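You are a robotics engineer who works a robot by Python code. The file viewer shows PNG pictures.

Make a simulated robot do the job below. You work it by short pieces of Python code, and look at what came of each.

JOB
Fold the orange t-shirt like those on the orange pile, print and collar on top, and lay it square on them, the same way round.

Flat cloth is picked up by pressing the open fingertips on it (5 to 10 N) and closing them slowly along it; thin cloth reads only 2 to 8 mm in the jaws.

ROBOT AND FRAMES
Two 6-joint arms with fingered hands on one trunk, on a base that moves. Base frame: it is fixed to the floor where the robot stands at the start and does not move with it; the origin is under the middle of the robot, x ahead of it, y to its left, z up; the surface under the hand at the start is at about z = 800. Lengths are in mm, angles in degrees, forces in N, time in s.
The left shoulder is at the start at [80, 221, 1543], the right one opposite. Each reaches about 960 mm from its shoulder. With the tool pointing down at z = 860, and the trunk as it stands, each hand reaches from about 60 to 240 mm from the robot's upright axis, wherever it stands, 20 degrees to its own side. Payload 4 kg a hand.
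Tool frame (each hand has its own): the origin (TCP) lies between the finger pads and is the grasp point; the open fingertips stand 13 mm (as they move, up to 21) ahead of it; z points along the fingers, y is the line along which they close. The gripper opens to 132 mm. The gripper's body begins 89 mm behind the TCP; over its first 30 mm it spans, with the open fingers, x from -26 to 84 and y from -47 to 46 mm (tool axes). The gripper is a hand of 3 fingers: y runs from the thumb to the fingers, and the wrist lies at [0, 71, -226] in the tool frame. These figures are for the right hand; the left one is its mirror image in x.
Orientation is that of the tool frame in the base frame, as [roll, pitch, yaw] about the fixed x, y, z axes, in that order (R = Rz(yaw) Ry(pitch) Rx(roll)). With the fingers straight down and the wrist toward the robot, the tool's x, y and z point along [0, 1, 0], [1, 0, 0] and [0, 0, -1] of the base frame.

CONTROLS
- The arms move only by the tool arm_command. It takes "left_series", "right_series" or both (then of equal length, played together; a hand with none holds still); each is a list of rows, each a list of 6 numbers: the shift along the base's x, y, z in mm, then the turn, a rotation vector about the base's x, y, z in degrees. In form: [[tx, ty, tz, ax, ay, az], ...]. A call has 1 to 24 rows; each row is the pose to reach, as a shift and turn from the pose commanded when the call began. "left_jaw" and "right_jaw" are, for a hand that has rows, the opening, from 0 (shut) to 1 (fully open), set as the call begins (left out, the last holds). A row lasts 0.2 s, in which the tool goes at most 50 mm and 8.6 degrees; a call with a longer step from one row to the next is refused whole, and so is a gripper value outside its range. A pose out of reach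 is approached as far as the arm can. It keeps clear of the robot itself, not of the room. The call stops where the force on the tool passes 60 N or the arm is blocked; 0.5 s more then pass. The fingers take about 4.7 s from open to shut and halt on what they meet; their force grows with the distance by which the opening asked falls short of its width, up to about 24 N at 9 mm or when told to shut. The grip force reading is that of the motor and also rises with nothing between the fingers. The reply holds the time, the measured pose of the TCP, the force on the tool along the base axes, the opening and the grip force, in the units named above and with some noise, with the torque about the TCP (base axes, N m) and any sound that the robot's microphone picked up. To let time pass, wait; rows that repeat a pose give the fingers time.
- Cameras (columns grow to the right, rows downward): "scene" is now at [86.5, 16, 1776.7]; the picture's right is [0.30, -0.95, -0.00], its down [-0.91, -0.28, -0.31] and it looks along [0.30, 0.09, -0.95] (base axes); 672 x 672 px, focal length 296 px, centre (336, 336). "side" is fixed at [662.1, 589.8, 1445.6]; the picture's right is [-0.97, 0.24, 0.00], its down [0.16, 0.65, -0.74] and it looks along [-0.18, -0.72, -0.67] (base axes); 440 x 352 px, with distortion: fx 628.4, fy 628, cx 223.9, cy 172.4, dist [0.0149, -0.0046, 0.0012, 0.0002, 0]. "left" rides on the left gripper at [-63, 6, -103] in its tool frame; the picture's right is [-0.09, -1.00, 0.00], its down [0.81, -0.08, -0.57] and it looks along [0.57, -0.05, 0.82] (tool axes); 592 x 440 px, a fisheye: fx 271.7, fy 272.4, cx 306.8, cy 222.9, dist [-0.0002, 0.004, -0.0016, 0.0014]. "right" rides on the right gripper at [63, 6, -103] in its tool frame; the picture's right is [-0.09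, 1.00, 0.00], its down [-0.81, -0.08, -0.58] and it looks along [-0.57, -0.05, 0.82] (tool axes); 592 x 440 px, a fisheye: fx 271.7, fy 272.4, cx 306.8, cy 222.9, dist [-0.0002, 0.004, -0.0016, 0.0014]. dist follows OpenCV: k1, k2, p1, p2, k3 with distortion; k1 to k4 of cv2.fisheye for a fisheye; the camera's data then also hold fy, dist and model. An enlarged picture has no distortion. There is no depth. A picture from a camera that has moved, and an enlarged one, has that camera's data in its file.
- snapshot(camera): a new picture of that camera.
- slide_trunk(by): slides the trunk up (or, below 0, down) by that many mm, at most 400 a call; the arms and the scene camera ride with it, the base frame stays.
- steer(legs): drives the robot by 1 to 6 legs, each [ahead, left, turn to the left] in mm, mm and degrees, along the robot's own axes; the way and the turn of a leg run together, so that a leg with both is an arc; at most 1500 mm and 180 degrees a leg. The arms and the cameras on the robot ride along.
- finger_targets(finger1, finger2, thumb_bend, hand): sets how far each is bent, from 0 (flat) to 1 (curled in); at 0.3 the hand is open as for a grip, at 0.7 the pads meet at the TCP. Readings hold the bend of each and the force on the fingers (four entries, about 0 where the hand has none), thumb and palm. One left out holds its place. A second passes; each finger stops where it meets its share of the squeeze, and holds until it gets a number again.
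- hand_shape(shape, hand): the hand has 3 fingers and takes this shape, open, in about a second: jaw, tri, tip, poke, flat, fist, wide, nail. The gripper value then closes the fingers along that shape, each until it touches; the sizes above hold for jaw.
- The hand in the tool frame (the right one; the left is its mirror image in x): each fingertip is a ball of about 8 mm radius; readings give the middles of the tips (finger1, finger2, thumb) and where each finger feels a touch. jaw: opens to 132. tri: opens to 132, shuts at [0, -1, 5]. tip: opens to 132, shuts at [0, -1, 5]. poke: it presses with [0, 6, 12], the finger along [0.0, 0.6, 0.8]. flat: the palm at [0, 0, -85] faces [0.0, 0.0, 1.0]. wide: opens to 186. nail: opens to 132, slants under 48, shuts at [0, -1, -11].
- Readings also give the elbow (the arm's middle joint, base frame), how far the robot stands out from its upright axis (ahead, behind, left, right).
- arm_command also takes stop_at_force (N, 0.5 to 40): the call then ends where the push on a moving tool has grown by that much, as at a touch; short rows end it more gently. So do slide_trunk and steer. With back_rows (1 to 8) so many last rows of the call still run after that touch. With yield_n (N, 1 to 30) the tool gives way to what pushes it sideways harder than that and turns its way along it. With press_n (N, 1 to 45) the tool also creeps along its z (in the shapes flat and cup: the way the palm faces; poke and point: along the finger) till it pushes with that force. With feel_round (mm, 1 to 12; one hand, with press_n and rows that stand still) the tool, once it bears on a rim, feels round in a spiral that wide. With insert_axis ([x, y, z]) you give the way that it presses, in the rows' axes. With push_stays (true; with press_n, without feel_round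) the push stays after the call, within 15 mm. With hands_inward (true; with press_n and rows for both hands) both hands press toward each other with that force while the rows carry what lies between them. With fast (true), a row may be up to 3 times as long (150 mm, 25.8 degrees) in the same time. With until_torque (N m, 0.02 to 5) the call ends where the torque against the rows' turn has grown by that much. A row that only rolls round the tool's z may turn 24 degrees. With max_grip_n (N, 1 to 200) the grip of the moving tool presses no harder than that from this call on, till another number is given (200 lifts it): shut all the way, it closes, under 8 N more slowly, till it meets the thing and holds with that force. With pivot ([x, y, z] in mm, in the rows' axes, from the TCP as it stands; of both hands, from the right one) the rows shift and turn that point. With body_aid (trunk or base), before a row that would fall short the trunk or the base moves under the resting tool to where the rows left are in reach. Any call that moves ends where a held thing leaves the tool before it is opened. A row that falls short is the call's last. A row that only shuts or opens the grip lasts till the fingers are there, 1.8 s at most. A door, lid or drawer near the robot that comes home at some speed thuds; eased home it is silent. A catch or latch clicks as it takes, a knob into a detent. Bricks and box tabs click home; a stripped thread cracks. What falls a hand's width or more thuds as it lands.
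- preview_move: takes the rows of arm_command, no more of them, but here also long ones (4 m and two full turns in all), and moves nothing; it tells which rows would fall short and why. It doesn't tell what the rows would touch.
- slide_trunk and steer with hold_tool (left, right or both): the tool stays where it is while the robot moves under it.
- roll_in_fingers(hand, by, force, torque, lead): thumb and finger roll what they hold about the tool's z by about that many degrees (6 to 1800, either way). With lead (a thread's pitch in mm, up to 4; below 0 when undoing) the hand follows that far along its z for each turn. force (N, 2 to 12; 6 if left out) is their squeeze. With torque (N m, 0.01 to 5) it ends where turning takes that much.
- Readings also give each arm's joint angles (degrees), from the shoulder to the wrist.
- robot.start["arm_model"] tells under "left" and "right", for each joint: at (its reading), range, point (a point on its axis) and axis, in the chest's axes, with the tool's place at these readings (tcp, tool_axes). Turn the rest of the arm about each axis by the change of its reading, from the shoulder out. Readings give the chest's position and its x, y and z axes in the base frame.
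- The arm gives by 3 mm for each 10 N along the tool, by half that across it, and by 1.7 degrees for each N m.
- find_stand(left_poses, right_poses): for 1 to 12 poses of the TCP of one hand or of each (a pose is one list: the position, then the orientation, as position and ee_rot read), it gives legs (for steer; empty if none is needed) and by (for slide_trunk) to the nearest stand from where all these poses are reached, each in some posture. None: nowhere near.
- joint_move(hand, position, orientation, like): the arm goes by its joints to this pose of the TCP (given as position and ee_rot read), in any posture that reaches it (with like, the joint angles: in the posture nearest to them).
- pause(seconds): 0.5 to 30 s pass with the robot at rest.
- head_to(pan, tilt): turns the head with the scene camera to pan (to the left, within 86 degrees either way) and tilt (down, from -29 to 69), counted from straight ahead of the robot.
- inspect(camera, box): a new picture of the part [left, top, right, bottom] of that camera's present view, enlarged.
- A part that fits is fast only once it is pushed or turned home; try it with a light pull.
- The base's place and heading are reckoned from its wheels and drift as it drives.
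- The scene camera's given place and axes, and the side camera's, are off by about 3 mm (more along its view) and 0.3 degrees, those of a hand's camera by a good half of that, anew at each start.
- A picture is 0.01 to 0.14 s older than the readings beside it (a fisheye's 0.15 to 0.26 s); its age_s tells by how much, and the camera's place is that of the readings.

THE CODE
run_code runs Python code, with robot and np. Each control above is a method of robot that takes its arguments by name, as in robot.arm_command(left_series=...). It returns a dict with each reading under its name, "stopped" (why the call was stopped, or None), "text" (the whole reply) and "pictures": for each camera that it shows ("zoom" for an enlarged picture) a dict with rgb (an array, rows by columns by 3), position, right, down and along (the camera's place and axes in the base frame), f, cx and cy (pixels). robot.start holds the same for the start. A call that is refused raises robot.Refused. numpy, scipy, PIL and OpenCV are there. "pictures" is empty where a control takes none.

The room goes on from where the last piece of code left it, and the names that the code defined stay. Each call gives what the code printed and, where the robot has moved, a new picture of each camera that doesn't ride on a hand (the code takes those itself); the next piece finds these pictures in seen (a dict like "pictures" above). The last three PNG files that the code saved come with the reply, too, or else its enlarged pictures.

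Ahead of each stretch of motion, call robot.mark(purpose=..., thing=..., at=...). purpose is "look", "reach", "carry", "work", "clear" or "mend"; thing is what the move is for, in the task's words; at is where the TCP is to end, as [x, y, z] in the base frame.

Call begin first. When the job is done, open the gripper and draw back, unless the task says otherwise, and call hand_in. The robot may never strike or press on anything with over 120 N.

Request:
begin()

```text
The code runs in /workdir/runs/start0.
time_s: 0.0
left_position: [728.2, 220.9, 1019.2]
left_ee_rot: [151.4, 0.0, 90.0]
left_ft_force: [0.0, 0.0, 0.0]
left_moment: [0.0, 0.0, 0.0]
left_finger_gap: 132.0
left_grip_force: 0.0
left_shape: jaw
left_bend: [0.3, 0.3, 0.3]
left_finger forces: [0.0, 0.1, 0.0, 0.1, 0.0, 0.0]
left_fingertips: [[-11.6, 74.2, 4.8], [12.5, 74.2, 5.3], [-0.4, -75.3, 3.9]]
left_joint angles: [0.0, 36.5, 0.0, 58.2, 0.0, -105.9, 0.0]
left_elbow: [334.0, 221.0, 1264.0]
right_position: [665.8, -153.2, 1017.5]
right_ee_rot: [-179.9, 0.0, 90.0]
right_ft_force: [0.0, 0.0, 0.0]
right_moment: [0.0, 0.0, 0.0]
right_finger_gap: 132.0
right_grip_force: 0.0
right_shape: jaw
right_bend: [0.3, 0.3, 0.3]
right_finger forces: [0.0, 0.1, 0.1, 0.0, 0.1, 0.0]
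right_fingertips: [[11.9, 73.5, 4.9], [-11.4, 74.0, 4.6], [0.0, -75.1, 3.7]]
right_joint angles: [-5.9, 56.2, 0.0, 19.8, 4.2, -115.6, 6.4]
right_elbow: [411.0, -187.0, 1366.0]
trunk travel left (down, up): [-795.0, 45.0]
robot x, y, heading: [-0.6, 1.2, -0.1]
stands out: [810.0, 290.0, 290.0, 300.0]
chest position: [6.0, 0.3, 1542.5]
chest axes: [[1.0, 0.0, -0.0039], [0.0, 1.0, -0.0002], [0.0039, 0.0002, 1.0]]
head pan, tilt: [17.4, 71.7]
at 0 s; pictures: scene, side
```

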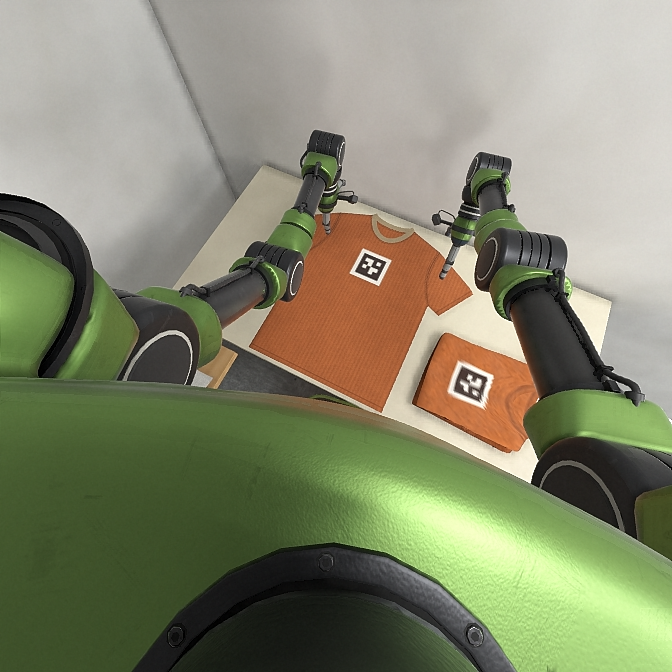

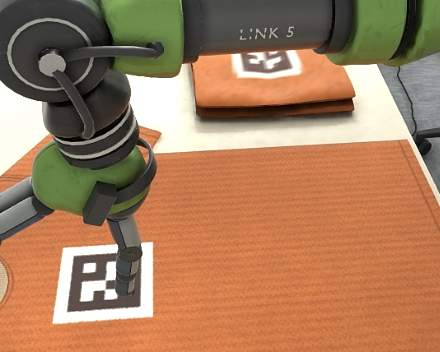

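```python
import numpy as np, cv2
from PIL import Image
print(robot.start.keys())
for k,v in robot.start['pictures'].items():
    print(k,{a:(b if a!='rgb' else b.shape) for a,b in v.items()})
print(robot.start['arm_model'])
z1=robot.inspect(camera='scene',box=[230,180,490,440])
z2=robot.inspect(camera='scene',box=[400,310,560,470])
z3=robot.inspect(camera='side',box=[170,20,400,160])
for z in (z1,z2,z3):
    print({a:(b if a!='rgb' else b.shape) for a,b in z['pictures']['zoom'].items()})
```

```text
dict_keys(['stopped', 'text', 'time_s', 'left_position', 'left_ee_rot', 'left_ft_force', 'left_moment', 'left_finger_gap', 'left_grip_force', 'left_shape', 'left_bend', 'left_finger forces', 'left_fingertips', 'left_joint angles', 'left_elbow', 'right_position', 'right_ee_rot', 'right_ft_force', 'right_moment', 'right_finger_gap', 'right_grip_force', 'right_shape', 'right_bend', 'right_finger forces', 'right_fingertips', 'right_joint angles', 'right_elbow', 'trunk travel left (down, up)', 'robot x, y, heading', 'stands out', 'chest position', 'chest axes', 'head pan, tilt', 'pictures', 'arm_model'])
scene {'position': array([  86.5,   16. , 1776.7]), 'right': array([ 0.2995, -0.9541, -0.001 ]), 'down': array([-0.9072, -0.2845, -0.3098]), 'along': array([ 0.2953,  0.0937, -0.9508]), 'f': 295.9, 'cx': 336.0, 'cy': 336.0, 'age_s': 0.096, 'rgb': (672, 672, 3)}
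right {'position': array([ 671.4,  -90.6, 1118.7]), 'right': array([ 9.956e-01, -9.400e-02, -3.000e-04]), 'down': array([-0.0767, -0.8149,  0.5746]), 'along': array([-0.0541, -0.572 , -0.8184]), 'f': 271.7, 'cx': 306.8, 'cy': 222.9, 'fy': 272.4, 'dist': array([-0.0002,  0.004 , -0.0016,  0.0014]), 'model': 'fisheye', 'age_s': 0.175, 'rgb': (440, 592, 3)}
left {'position': array([ 684.4,  157.6, 1110.9]), 'right': array([-0.8741, -0.0912, -0.4771]), 'down': array([-0.341 ,  0.8147,  0.469 ]), 'along': array([ 0.3459,  0.5727, -0.7432]), 'f': 271.7, 'cx': 306.8, 'cy': 222.9, 'fy': 272.4, 'dist': array([-0.0002,  0.004 , -0.0016,  0.0014]), 'model': 'fisheye', 'age_s': 0.247, 'rgb': (440, 592, 3)}
side {'position': array([ 662.1,  589.8, 1445.6]), 'right': array([-0.97  ,  0.2432,  0.    ]), 'down': array([ 0.1631,  0.6505, -0.7418]), 'along': array([-0.1804, -0.7195, -0.6706]), 'f': 628.4, 'cx': 223.9, 'cy': 172.4, 'fy': 628.0, 'dist': array([ 0.0149, -0.0046,  0.0012,  0.0002,  0.    ]), 'model': 'radial', 'age_s': 0.079, 'rgb': (352, 440, 3)}
{'left': {'at': [-0.01, 36.49, 0.0, 58.22, -0.01, -105.93, -0.02], 'range': [[-107.0, 107.0], [-66.0, 124.0], [0.0, 0.0], [2.0, 147.0], [-164.0, 164.0], [-115.0, 115.0], [-172.0, 172.0]], 'point': [[73.6, 220.5, 104.1], [74.0, 220.5, 0.5], [141.3, 220.5, -89.7], [328.6, 220.5, -277.4], [440.9, 220.5, -305.8], [672.6, 220.5, -285.8], [659.3, 220.5, -354.5]], 'axis': [[-0.0039, -0.0002, 1.0], [-0.0001, -1.0, -0.0002], [0.0, 0.0, 0.0], [-0.0001, -1.0, -0.0002], [-0.9963, 0.0002, -0.0861], [-0.0001, -1.0, -0.0003], [0.1906, -0.0003, 0.9817]], 'slides': [False, False, False, False, False, False, False], 'tcp': [720.2, 220.5, -517.4], 'tool_axes': [[0.0004, 1.0, 0.0002], [0.8745, -0.0005, 0.485], [0.485, 0.0, -0.8745]]}, 'right': {'at': [-5.9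, 56.19, 0.0, 19.82, 4.21, -115.64, 6.37], 'range': [[-107.0, 107.0], [-66.0, 124.0], [0.0, 0.0], [2.0, 147.0], [-164.0, 164.0], [-115.0, 115.0], [-172.0, 172.0]], 'point': [[73.6, -221.2, 104.0], [74.0, -221.1, 0.4], [167.2, -211.5, -61.8], [405.6, -186.9, -175.4], [502.4, -176.9, -238.3], [727.1, -153.7, -293.7], [682.4, -153.7, -347.6]], 'axis': [[0.0039, 0.0002, -1.0], [0.1029, -0.9947, 0.0002], [0.0, 0.0, 0.0], [0.1029, -0.9947, 0.0002], [0.9661, 0.0998, -0.238], [0.0852, -0.9938, -0.0711], [-0.6377, 0.0004, -0.7703]], 'slides': [False, False, False, False, False, False, False], 'tcp': [657.8, -153.6, -519.8], 'tool_axes': [[0.0003, 1.0, 0.0003], [1.0, -0.0003, 0.0066], [0.0066, 0.0003, -1.0]]}}
{'position': array([  86.5,   16. , 1776.7]), 'right': array([ 0.2995, -0.9541, -0.001 ]), 'down': array([-0.9072, -0.2845, -0.3098]), 'along': array([ 0.2953,  0.0937, -0.9508]), 'f': 764.8, 'cx': 274.0, 'cy': 403.2, 'age_s': 0.096, 'rgb': (672, 672, 3)}
{'position': array([  86.5,   16. , 1776.7]), 'right': array([ 0.2995, -0.9541, -0.001 ]), 'down': array([-0.9072, -0.2845, -0.3098]), 'along': array([ 0.2953,  0.0937, -0.9508]), 'f': 1242.9, 'cx': -268.8, 'cy': 109.2, 'age_s': 0.096, 'rgb': (672, 672, 3)}
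{'position': array([ 662.1,  589.8, 1445.6]), 'right': array([-0.97  ,  0.2432,  0.    ]), 'down': array([ 0.1631,  0.6505, -0.7418]), 'along': array([-0.1804, -0.7195, -0.6706]), 'f': 1203.6, 'cx': 103.1, 'cy': 333.2, 'age_s': 0.079, 'rgb': (351, 440, 3)}
at 0 s; pictures: 002_zoom.png, 003_zoom.png, 004_zoom.png
```

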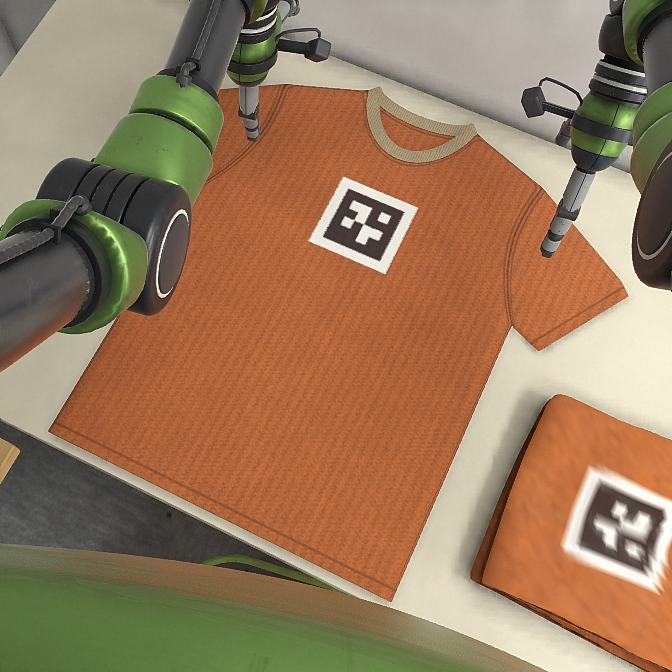

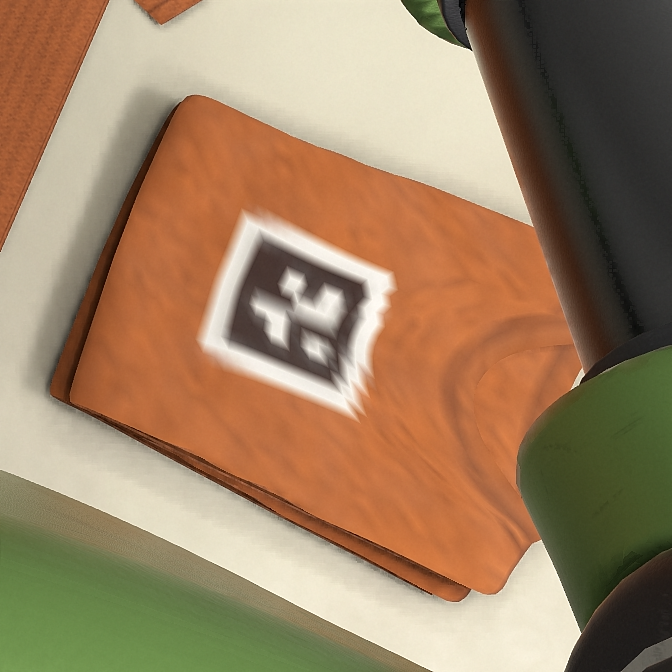

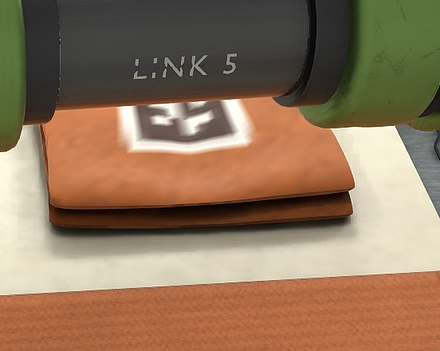

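```python
def proj(c,P):
    P=np.asarray(P,float); d=P-c['position']
    x=d@c['right'];y=d@c['down'];z=d@c['along']
    m=c.get('model'); fy=c.get('fy',c['f'])
    if m=='fisheye':
        r=np.hypot(x,y); th=np.arctan2(r,z); k=c['dist']
        td=th*(1+k[0]*th**2+k[1]*th**4+k[2]*th**6+k[3]*th**8)
        s=td/np.maximum(r,1e-9); u=x*s; v=y*s
    else:
        u=x/z;v=y/z
        if m=='radial':
            k=c['dist'];r2=u*u+v*v;g=1+k[0]*r2+k[1]*r2*r2+k[4]*r2**3
            u,v=u*g+2*k[2]*u*v+k[3]*(r2+2*u*u), v*g+k[2]*(r2+2*v*v)+2*k[3]*u*v
        u=np.where(z>0,u,1e4)
    return np.stack([u*c['f']+c['cx'],v*fy+c['cy']],-1)
def ray(c,u,v):
    m=c.get('model'); fy=c.get('fy',c['f'])
    x=(u-c['cx'])/c['f'];y=(v-c['cy'])/fy
    if m=='fisheye':
        td=np.hypot(x,y);k=c['dist'];th=td
        for i in range(10): th=td/(1+k[0]*th**2+k[1]*th**4+k[2]*th**6+k[3]*th**8)
        d=np.array([x/td*np.sin(th),y/td*np.sin(th),np.cos(th)])
    elif m=='radial':
        p=cv2.undistortPoints(np.array([[[u,v]]],float),np.array([[c['f'],0,c['cx']],[0,fy,c['cy']],[0,0,1]]),np.array(c['dist']))[0,0]
        d=np.array([p[0],p[1],1])
    else: d=np.array([x,y,1])
    d=d[0]*c['right']+d[1]*c['down']+d[2]*c['along']
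    return d/np.linalg.norm(d)
def onz(c,u,v,z=800):
    d=ray(c,u,v);return c['position']+d*(z-c['position'][2])/d[2]
def tri(obs):
    A=np.zeros((3,3));b=np.zeros(3)
    for c,u,v in obs:
        d=ray(c,u,v);M=np.eye(3)-np.outer(d,d);A+=M;b+=M@c['position']
    p=np.linalg.solve(A,b)
    return p,[np.linalg.norm(np.cross(p-c['position'],ray(c,u,v))) for c,u,v in obs]
def ortho(c,z=800,xr=(200,900),yr=(-700,600),s=1.0,name=None,grid=50):
    xs=np.arange(xr[1],xr[0],-1/s);ys=np.arange(yr[1],yr[0],-1/s)
    X,Y=np.meshgrid(xs,ys,indexing='ij')
    uv=proj(c,np.stack([X,Y,np.full_like(X,z)],-1)).astype(np.float32)
    im=cv2.remap(np.ascontiguousarray(c['rgb']),uv[...,0],uv[...,1],cv2.INTER_CUBIC)
    if grid:
        o=im.copy()
        for x in range(int(np.ceil(xr[0]/grid))*grid,xr[1]+1,grid):
            r=int(round((xr[1]-x)*s));cv2.line(o,(0,r),(o.shape[1],r),(0,90,255),1)
        for y in range(int(np.ceil(yr[0]/grid))*grid,yr[1]+1,grid):
            r=int(round((yr[1]-y)*s));cv2.line(o,(r,0),(r,o.shape[0]),(0,90,255),1)
        im=cv2.addWeighted(im,0.7,o,0.3,0)
        for x in range(int(np.ceil(xr[0]/grid))*grid,xr[1]+1,grid):
            r=int(round((xr[1]-x)*s));cv2.putText(im,str(x),(2,r-2),0,0.4,(0,0,255),1)
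        for y in range(int(np.ceil(yr[0]/grid))*grid,yr[1]+1,grid):
            r=int(round((yr[1]-y)*s));cv2.putText(im,str(y),(r+2,12),0,0.4,(0,0,255),1)
    if name: Image.fromarray(im).save(name)
    return im
S0=robot.start['pictures']
zz=robot.inspect(camera='scene',box=[160,130,640,610])['pictures']['zoom']
ortho(zz,name='o_scene.png',xr=(150,950),yr=(-750,650),s=1)
a=robot.snapshot(camera='left')['pictures']['left'];b=robot.snapshot(camera='right')['pictures']['right']
Image.fromarray(np.hstack([a['rgb'],b['rgb']])).save('hands.png')
ortho(S0['side'],name='o_side.png',xr=(150,950),yr=(-750,650),s=1)
```

```text
at 0 s; pictures: o_scene.png, hands.png, o_side.png
```

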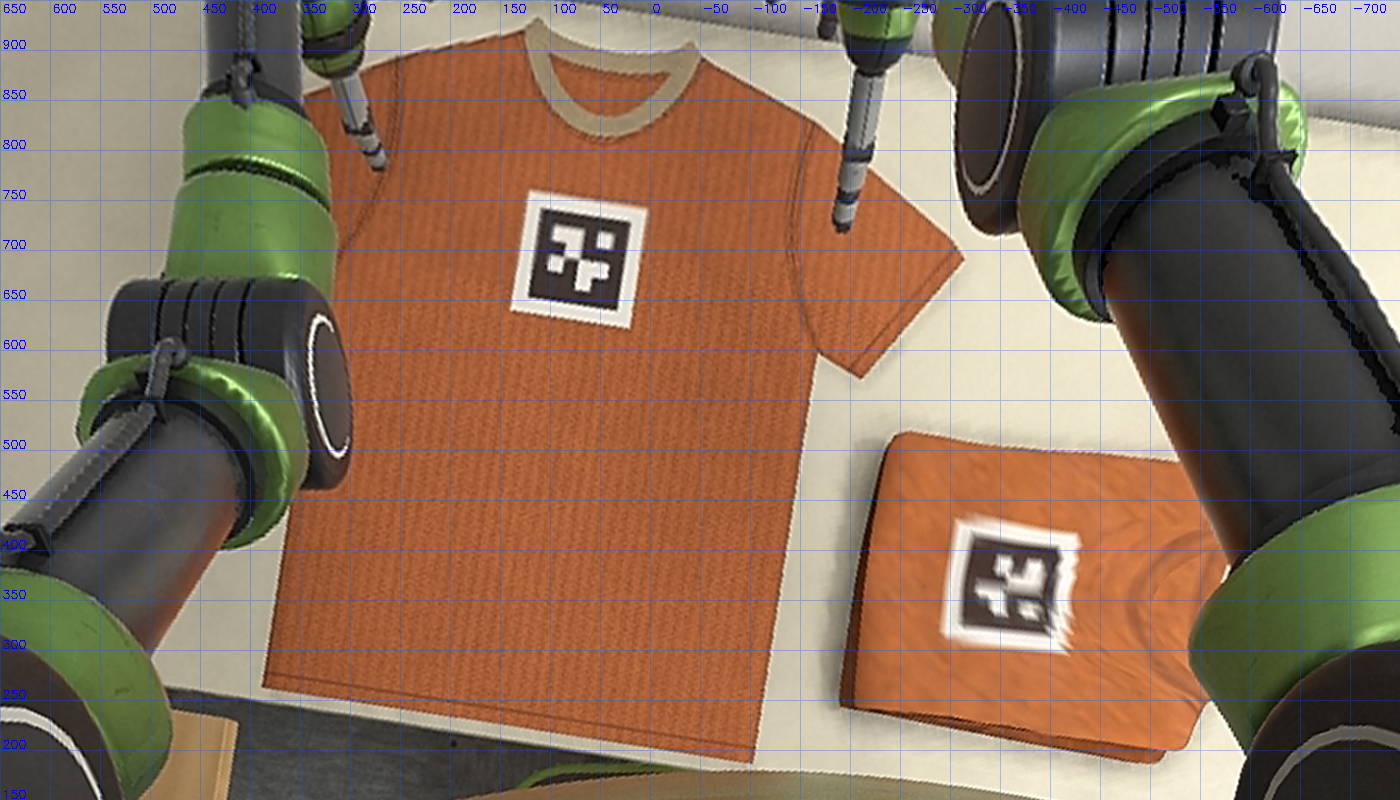

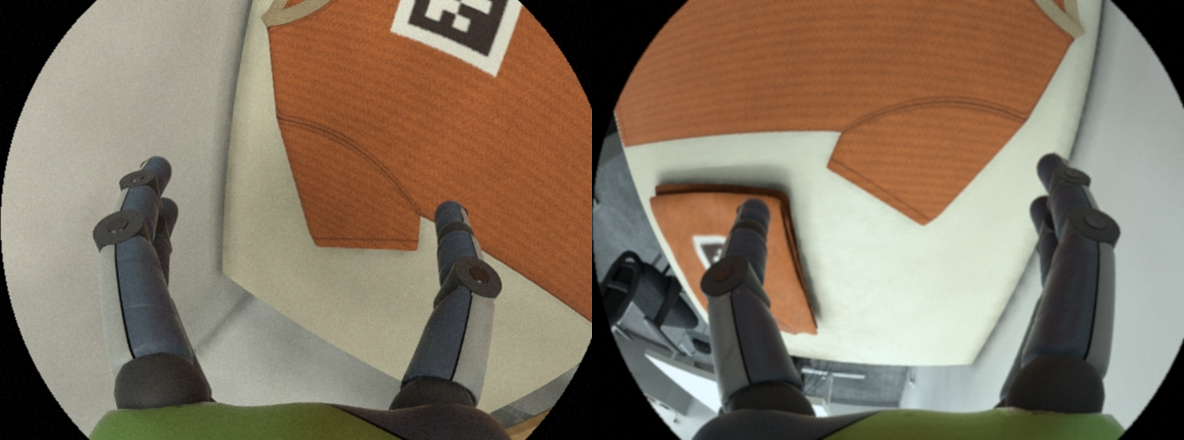

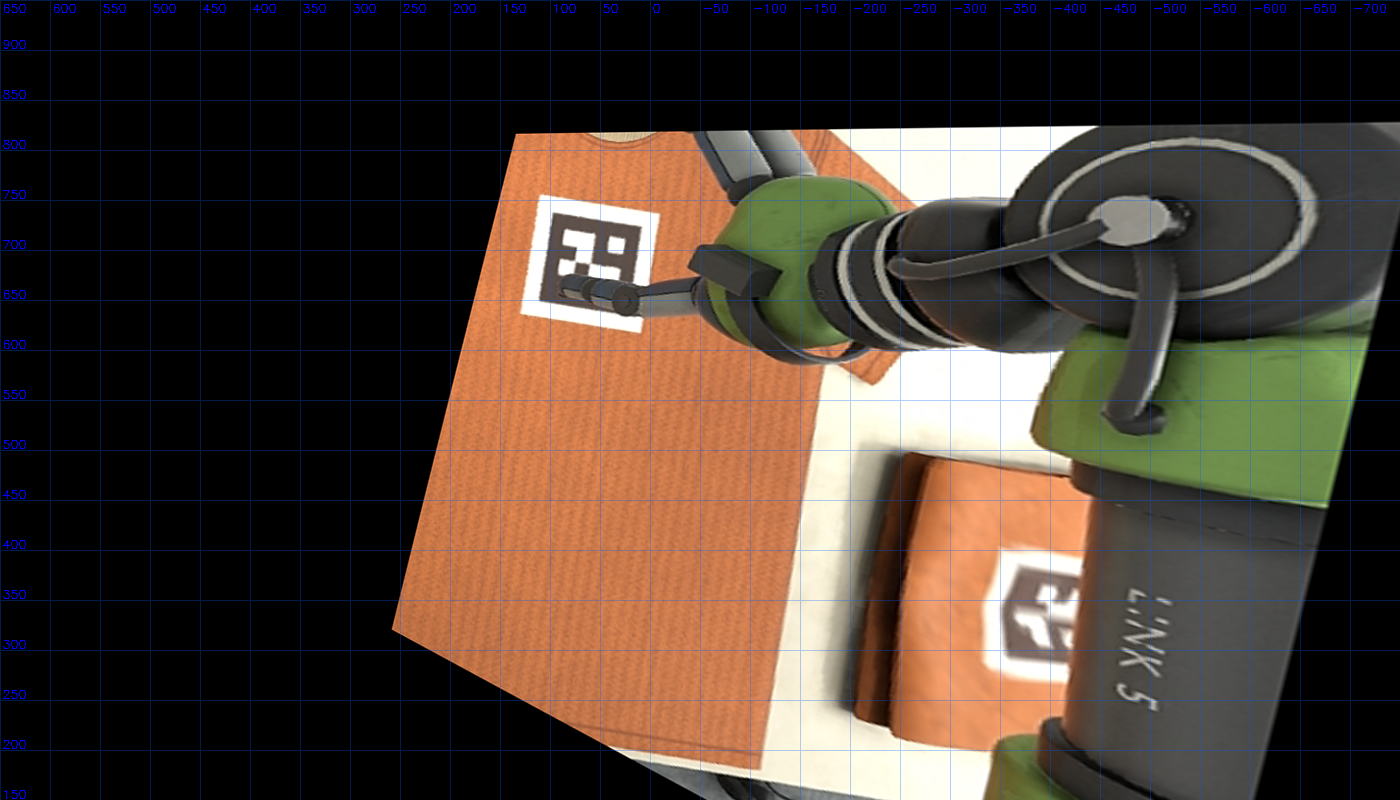

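```python
ortho(a,z=808,name='o_l.png',xr=(100,1100),yr=(-400,900),s=1)
ortho(b,z=808,name='o_r.png',xr=(0,1000),yr=(-950,350),s=1)
zz=robot.inspect(camera='scene',box=[0,0,672,672])['pictures']['zoom']
ortho(S0['scene'],z=808,name='o_s.png',xr=(-100,1200),yr=(-1100,1000),s=0.66,grid=100)
```

```text
at 0 s; pictures: o_l.png, o_r.png, o_s.png
```

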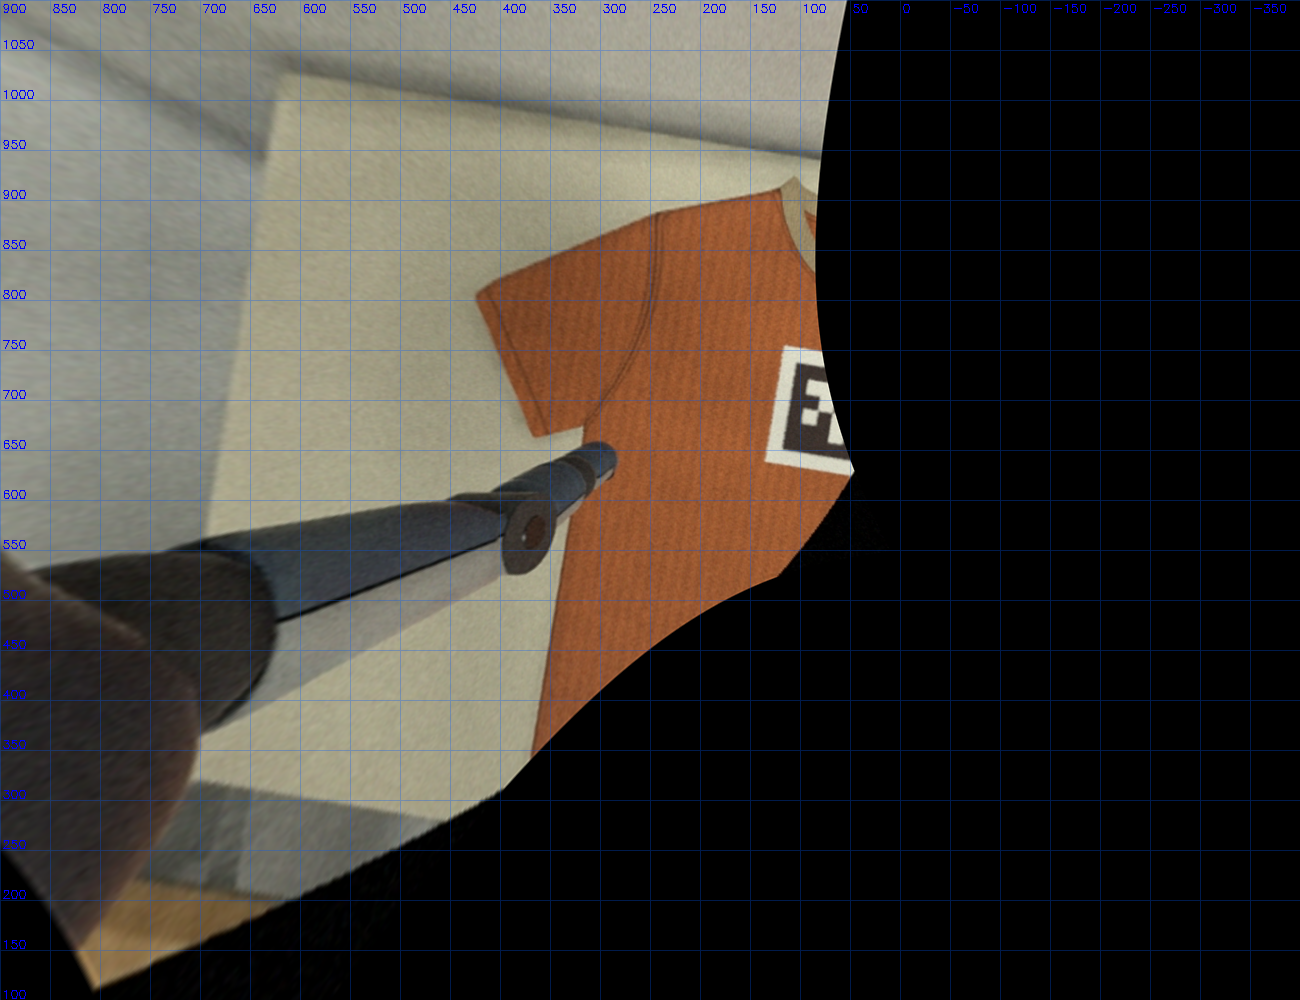

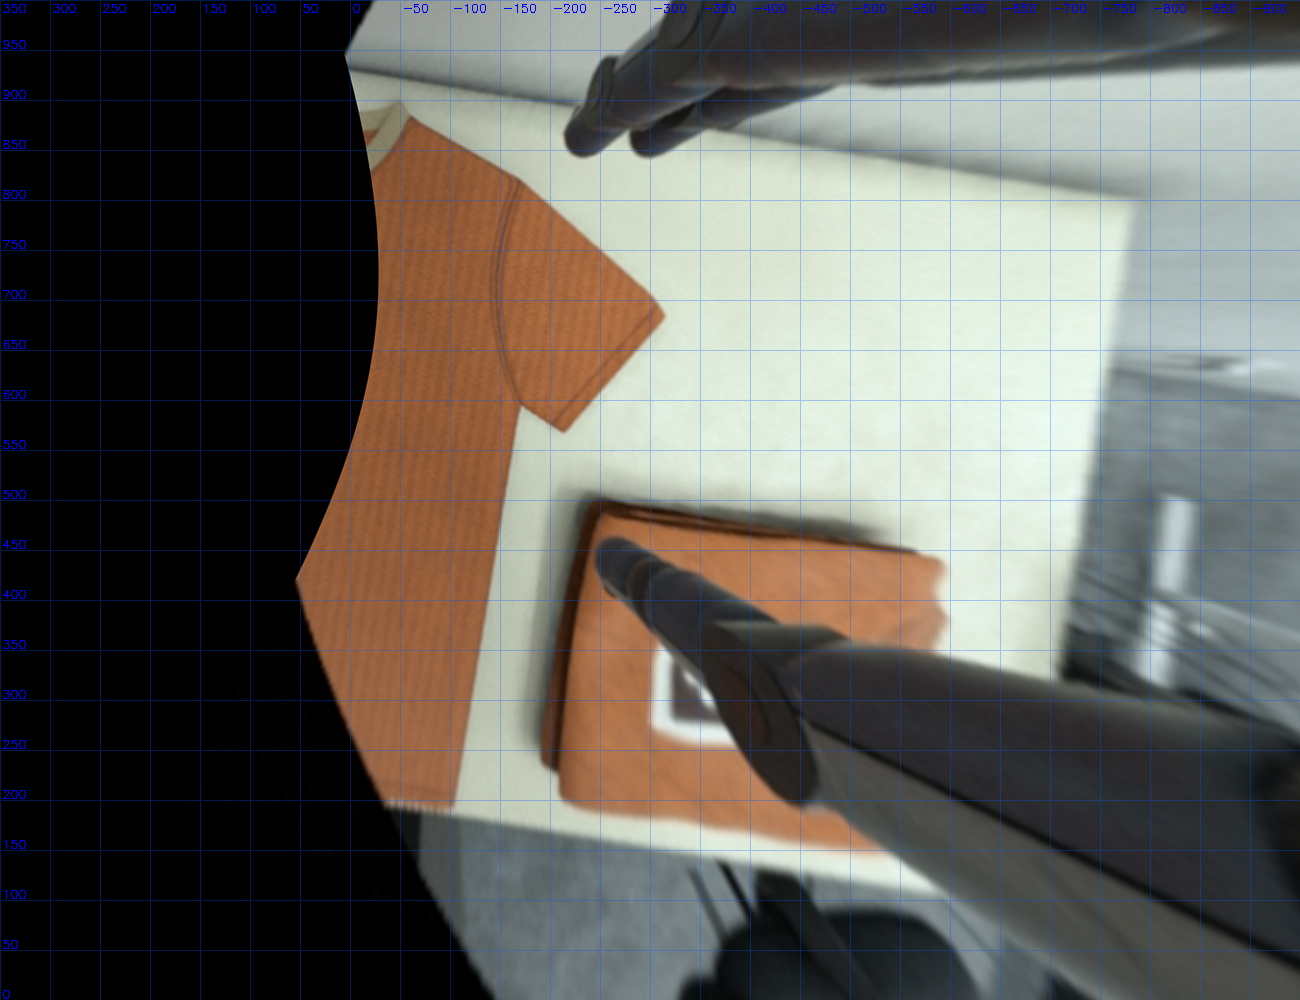

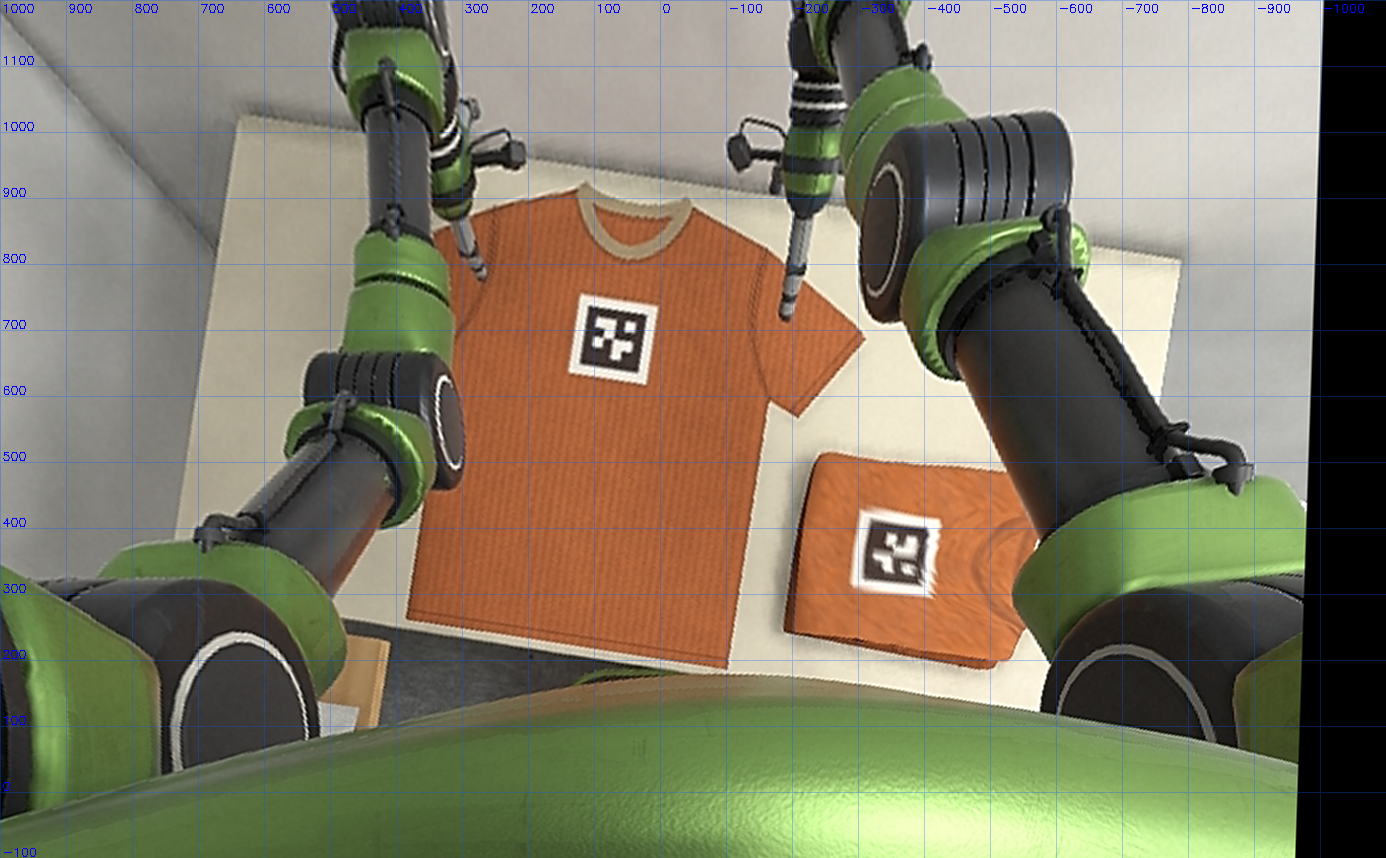

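```python
import time
Z1=z1['pictures']['zoom'];Z2=z2['pictures']['zoom'];Z3=z3['pictures']['zoom'];SD=S0['side']
print('print BL',tri([(Z1,309,241),(SD,153,316)]))
print('print BR',tri([(Z1,386,274),(SD,153,242)]))
print('print TR',tri([(Z1,419,205),(SD,62,247)]))
print('print TL',tri([(Z1,344,177),(SD,53,323)]))
print('hem R',tri([(Z1,391,602),(SD,408,139)]))
print('sleeve under R',tri([(Z1,538,351),(SD,161,133),(b,828-592,165)]))
print('sleeve tip R',tri([(Z1,628,295),(b,928-592,225)]))
print('pile top near-left',tri([(Z2,71,402),(Z3,354,188)]))
print('pile low near-left',tri([(Z2,52,396),(Z3,352,213)]))
print('pile top far-left',tri([(Z2,186,98),(Z3,51,205)]))
print('pile print BL',tri([(Z2,199,346),(Z3,254,146)]))
print('pile print TL',tri([(Z2,244,210),(Z3,122,151)]))
zr=robot.inspect(camera='right',box=[30,160,250,360])
zs=robot.inspect(camera='scene',box=[480,370,560,460])
```

```text
print BL (array([635.81803181, 136.36403715, 808.29892384]), [np.float64(0.7799669863128735), np.float64(0.7799669863130049)])
print BR (array([617.25992833,  18.20637441, 808.08801269]), [np.float64(0.015095174369748374), np.float64(0.015095174369685754)])
print TR (array([736.2383192 ,   1.25553729, 812.68637479]), [np.float64(0.34721654166409904), np.float64(0.3472165416640967)])
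print TL (array([752.88735635, 117.58975663, 809.10448694]), [np.float64(0.7932117495831548), np.float64(0.7932117495832904)])
hem R (array([ 184.59163373, -101.83331788,  807.34844997]), [np.float64(1.1503694332895678), np.float64(1.1503694332896335)])
sleeve under R (array([ 567.91511873, -211.01894763,  806.94425708]), [np.float64(1.736366298978831), np.float64(1.948857187157246), np.float64(2.281236909276807)])
sleeve tip R (array([ 690.66487834, -315.50653077,  804.43051525]), [np.float64(2.1140197684914086), np.float64(2.1140197684915556)])
pile top near-left (array([ 237.18550657, -199.96309358,  831.61162065]), [np.float64(0.21942326584958255), np.float64(0.21942326584956795)])
pile low near-left (array([ 240.3941926 , -189.72513575,  812.31159157]), [np.float64(0.10860007468082584), np.float64(0.10860007468094689)])
pile top far-left (array([ 499.49535822, -236.85767431,  832.33811095]), [np.float64(1.7697690350958364), np.float64(1.7697690350959039)])
pile print BL (array([ 303.74772314, -280.22351234,  835.86927367]), [np.float64(2.143280715901762), np.float64(2.143280715901812)])
pile print TL (array([ 420.6751644 , -296.23705792,  836.55990036]), [np.float64(1.8607903814388356), np.float64(1.8607903814390265)])
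at 0 s; pictures: 009_zoom.png, 010_zoom.png
```

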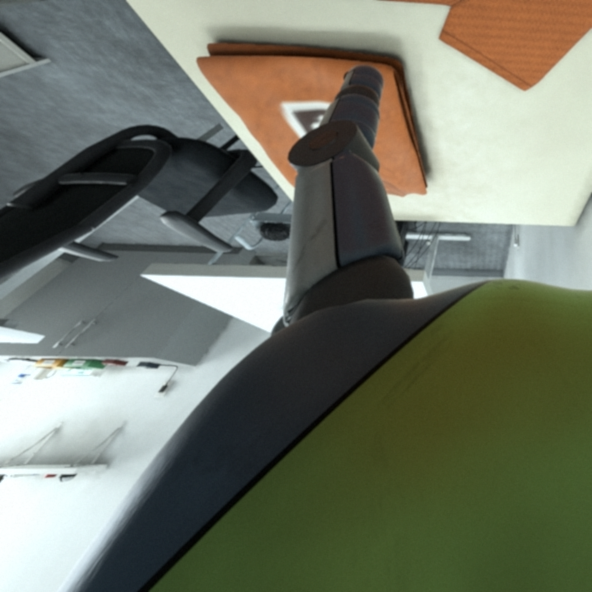

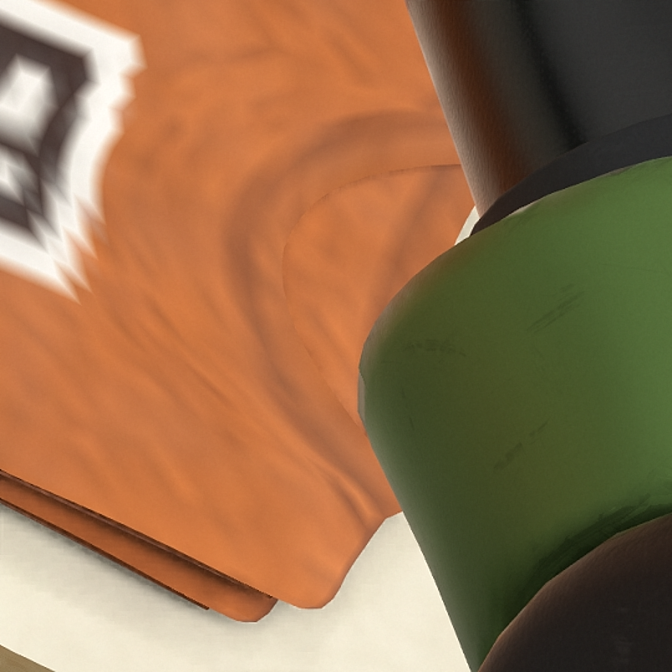

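```python
TH=np.radians(-8.9)
U=np.array([np.cos(TH),np.sin(TH),0]);V=np.array([-np.sin(TH),np.cos(TH),0]);K=np.array([0,0,1.])
def T2B(u,v,z): return u*U+v*V+z*K
def B2T(p): p=np.asarray(p,float);return np.array([p@U,p@V,p[2]])
def orthoT(c,z=807,ur=(150,950),vr=(-550,650),s=1.0,name=None,grid=50):
    c2=dict(c)
    for k in ('position','right','down','along'): c2[k]=B2T(c[k])
    return ortho(c2,z,ur,vr,s,name,grid)
zz=robot.inspect(camera='scene',box=[220,170,560,510])['pictures']['zoom']
orthoT(zz,807,name='a.png',s=1.15)
orthoT(Z2,834,ur=(200,620),vr=(-550,-80),s=2.4,name='b.png',grid=20)
orthoT(b,834,ur=(200,620),vr=(-550,-80),s=2.4,name='c.png',grid=20)
for n,p in dict(hemL=(49,430),hemR=(391,602),armpitR=(512,325),slunder=(538,351),sltip=(628,295),shR=(543,187),neckR=(479,135),colR=(473,123),colL=(380,86),neckL=(367,92),shL=(291,84),pBL=(309,241),pBR=(386,274),pTR=(419,205),pTL=(344,177)).items():
    print(n,B2T(onz(Z1,*p,z=807.5)).round(1))
```

```text
hemL [200.8 419.5 807.5]
hemR [199.1 -72.7 807.5]
armpitR [612.6 -73.7 807.5]
slunder [ 592.1 -119.2  807.5]
sltip [ 727.1 -202.6  807.5]
shR [839.6 -35.7 807.5]
neckR [882.6  81.9 807.5]
colR [898.7  98.  807.5]
colL [898.7 251.7 807.5]
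neckL [879.6 265.1 807.5]
shL [841.3 376.3 807.5]
pBL [606.7 233.5 807.5]
pBR [607.3 113.5 807.5]
pTR [731.  115.5 807.5]
pTL [725.8 233.2 807.5]
at 0 s; pictures: a.png, b.png, c.png
```

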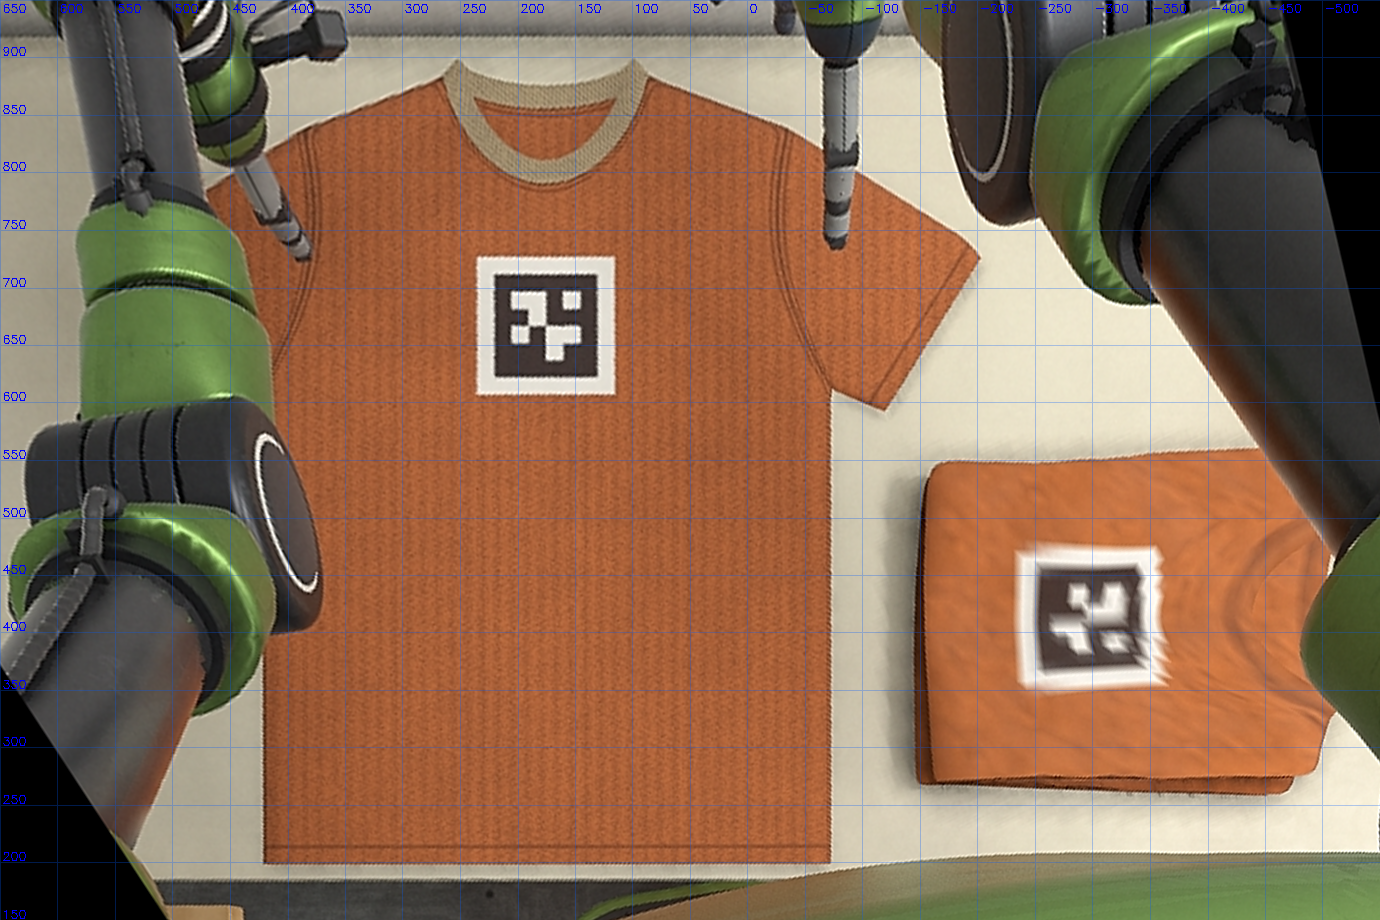

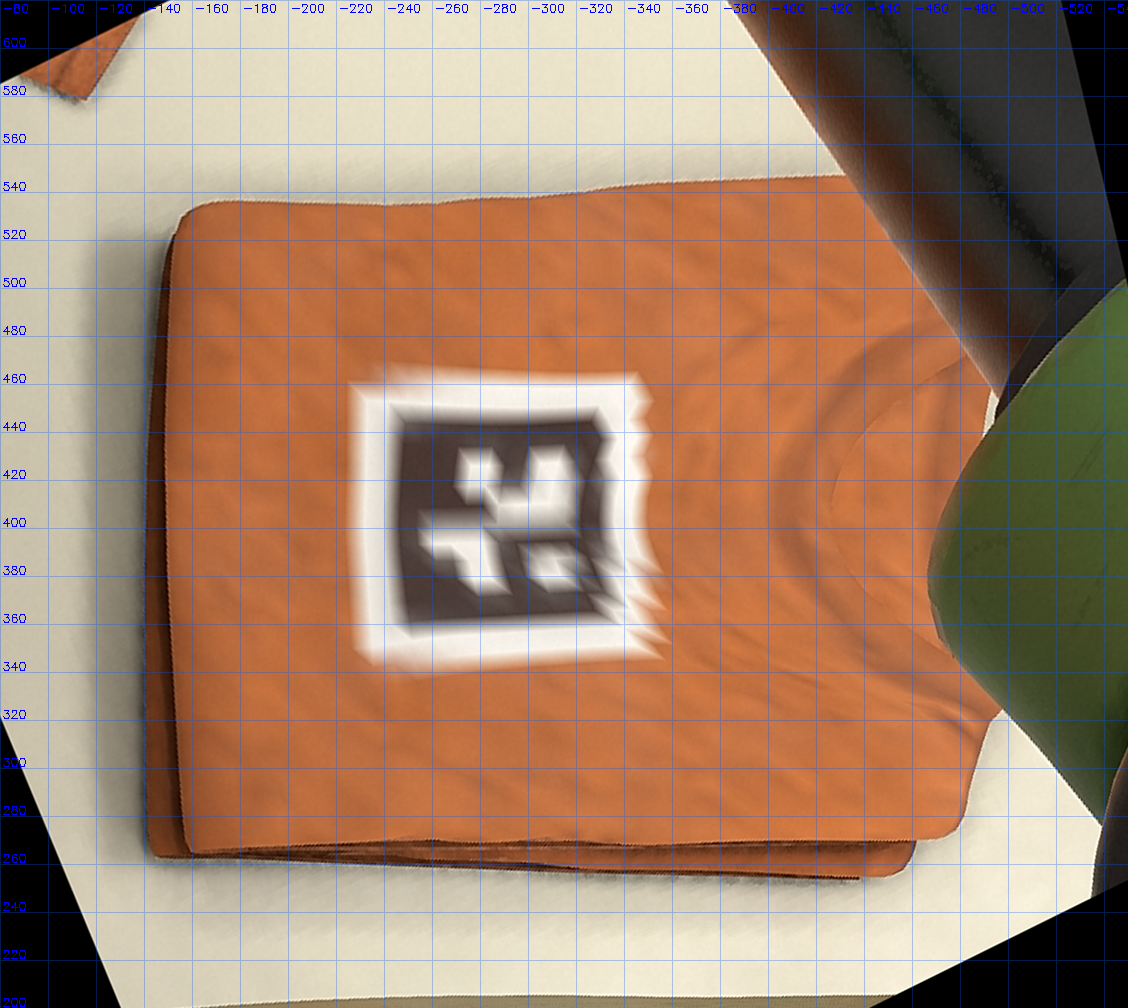

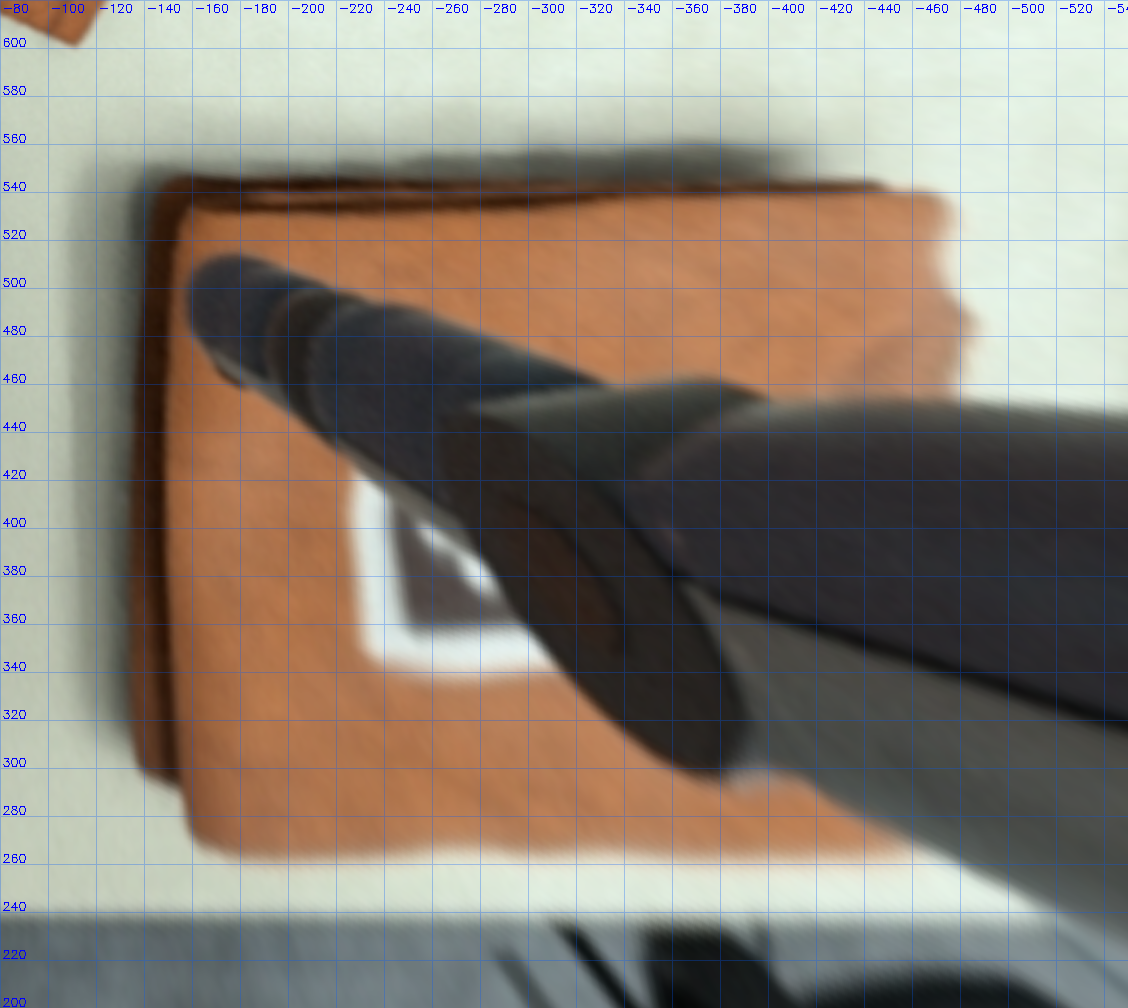

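```python
from scipy.spatial.transform import Rotation as Rot
from scipy.optimize import least_squares
AM=robot.start['arm_model']
JI=[0,1,3,4,5,6]
def rod(a,t):
    a=np.asarray(a,float);a=a/np.linalg.norm(a);Kx=np.array([[0,-a[2],a[1]],[a[2],0,-a[0]],[-a[1],a[0],0]])
    return np.eye(3)+np.sin(t)*Kx+(1-np.cos(t))*Kx@Kx
def fk(h,q,full=False):
    m=AM[h];R=np.eye(3);t=np.zeros(3);pts=[];axs=[]
    for k,i in enumerate(JI):
        p=np.array(m['point'][i]);ax=np.array(m['axis'][i])
        pts.append(R@p+t);axs.append(R@ax/np.linalg.norm(ax))
        Ri=rod(ax,np.radians(q[k]-m['at'][i]));t=t+R@(p-Ri@p);R=R@Ri
    P=R@np.array(m['tcp'])+t;RR=R@np.array(m['tool_axes']).T
    return (P,RR,np.array(pts),np.array(axs)) if full else (P,RR)
LIM={h:np.array([AM[h]['range'][i] for i in JI]) for h in AM}
def ik(h,P,R,q0,it=40):
    q=np.array(q0,float)
    for n in range(it):
        p,r,pts,axs=fk(h,q,True)
        e=np.r_[P-p,200*Rot.from_matrix(R@r.T).as_rotvec()]
        if np.linalg.norm(e)<0.3: break
        J=np.vstack([np.cross(axs,p-pts).T,200*axs.T])
        dq=np.degrees(J.T@np.linalg.solve(J@J.T+100*np.eye(6),e))
        dq*=min(1,25/np.abs(dq).max())
        q=np.clip(q+dq,LIM[h][:,0],LIM[h][:,1])
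    return q,np.linalg.norm(e)
def q6(r,h): return np.array(r[h+'_joint angles'])[JI]
def toolR(z,y):
    z=np.asarray(z,float);z=z/np.linalg.norm(z);y=np.asarray(y,float);y=y-z*(y@z);y/=np.linalg.norm(y)
    return np.array([np.cross(y,z),y,z]).T
def tochest(P,R,st):
    bx,by,ps,dz=st;Rz=rod([0,0,1],np.radians(ps))
    return Rz.T@(P-np.array([bx,by,0]))-np.array([6,0,1542.5+dz]),Rz.T@R
for h in AM:
    P,R,pts,axs=fk(h,q6(robot.start,h),True);print(h,P,pts.round(0))
    print(np.linalg.norm(pts[2]-pts[1]),np.linalg.norm(pts[4]-pts[2]),R.T@(pts[4]-P),R.T@axs[5])
def eul(R): return Rot.from_matrix(R).as_euler('xyz',degrees=True)
def pose(u,v,z,R): return [*map(float,T2B(u,v,z)),*map(float,eul(R))]
for yl in (1,-1):
  for yr in (1,-1):
    Rl=toolR(-K,yl*V);Rr=toolR(-K,yr*V)
    try:
        r=robot.find_stand(left_poses=[pose(820,312,820,Rl),pose(820,40,820,Rl),pose(820,170,1060,Rl)],right_poses=[pose(240,312,820,Rr),pose(240,40,820,Rr),pose(240,170,1060,Rr)])
        print(yl,yr,r['text'])
    except Exception as e: print(yl,yr,e)
```

```text
left [ 720.32788616  220.60315349 -517.39895096] [[  74.  220.  104.]
 [  74.  220.    1.]
 [ 329.  221. -277.]
 [ 441.  221. -306.]
 [ 673.  221. -286.]
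 [ 659.  221. -355.]]
376.89464045008657 344.10254375135776 [ 2.72931293e-02  7.06998056e+01 -2.25620195e+02] [-2.74191316e-05  6.42783993e-01 -7.66031390e-01]
right [ 657.93153796 -153.67472844 -519.83547272] [[  74. -221.  104.]
 [  74. -221.    0.]
 [ 406. -187. -175.]
 [ 502. -177. -238.]
 [ 727. -154. -294.]
 [ 682. -154. -348.]]
376.8737719714653 344.17928444725607 [-1.13483899e-02  7.07922788e+01 -2.25642659e+02] [-2.23997364e-05 -6.42776535e-01  7.66082283e-01]
1 1 legs: None
by: None
1 -1 legs: [[150.0, 75.0, 0.0], [0.0, 0.0, -30.0]]
by: -100.0
-1 1 legs: None
by: None
-1 -1 legs: None
by: None
at 0 s; pictures: scene, side
```

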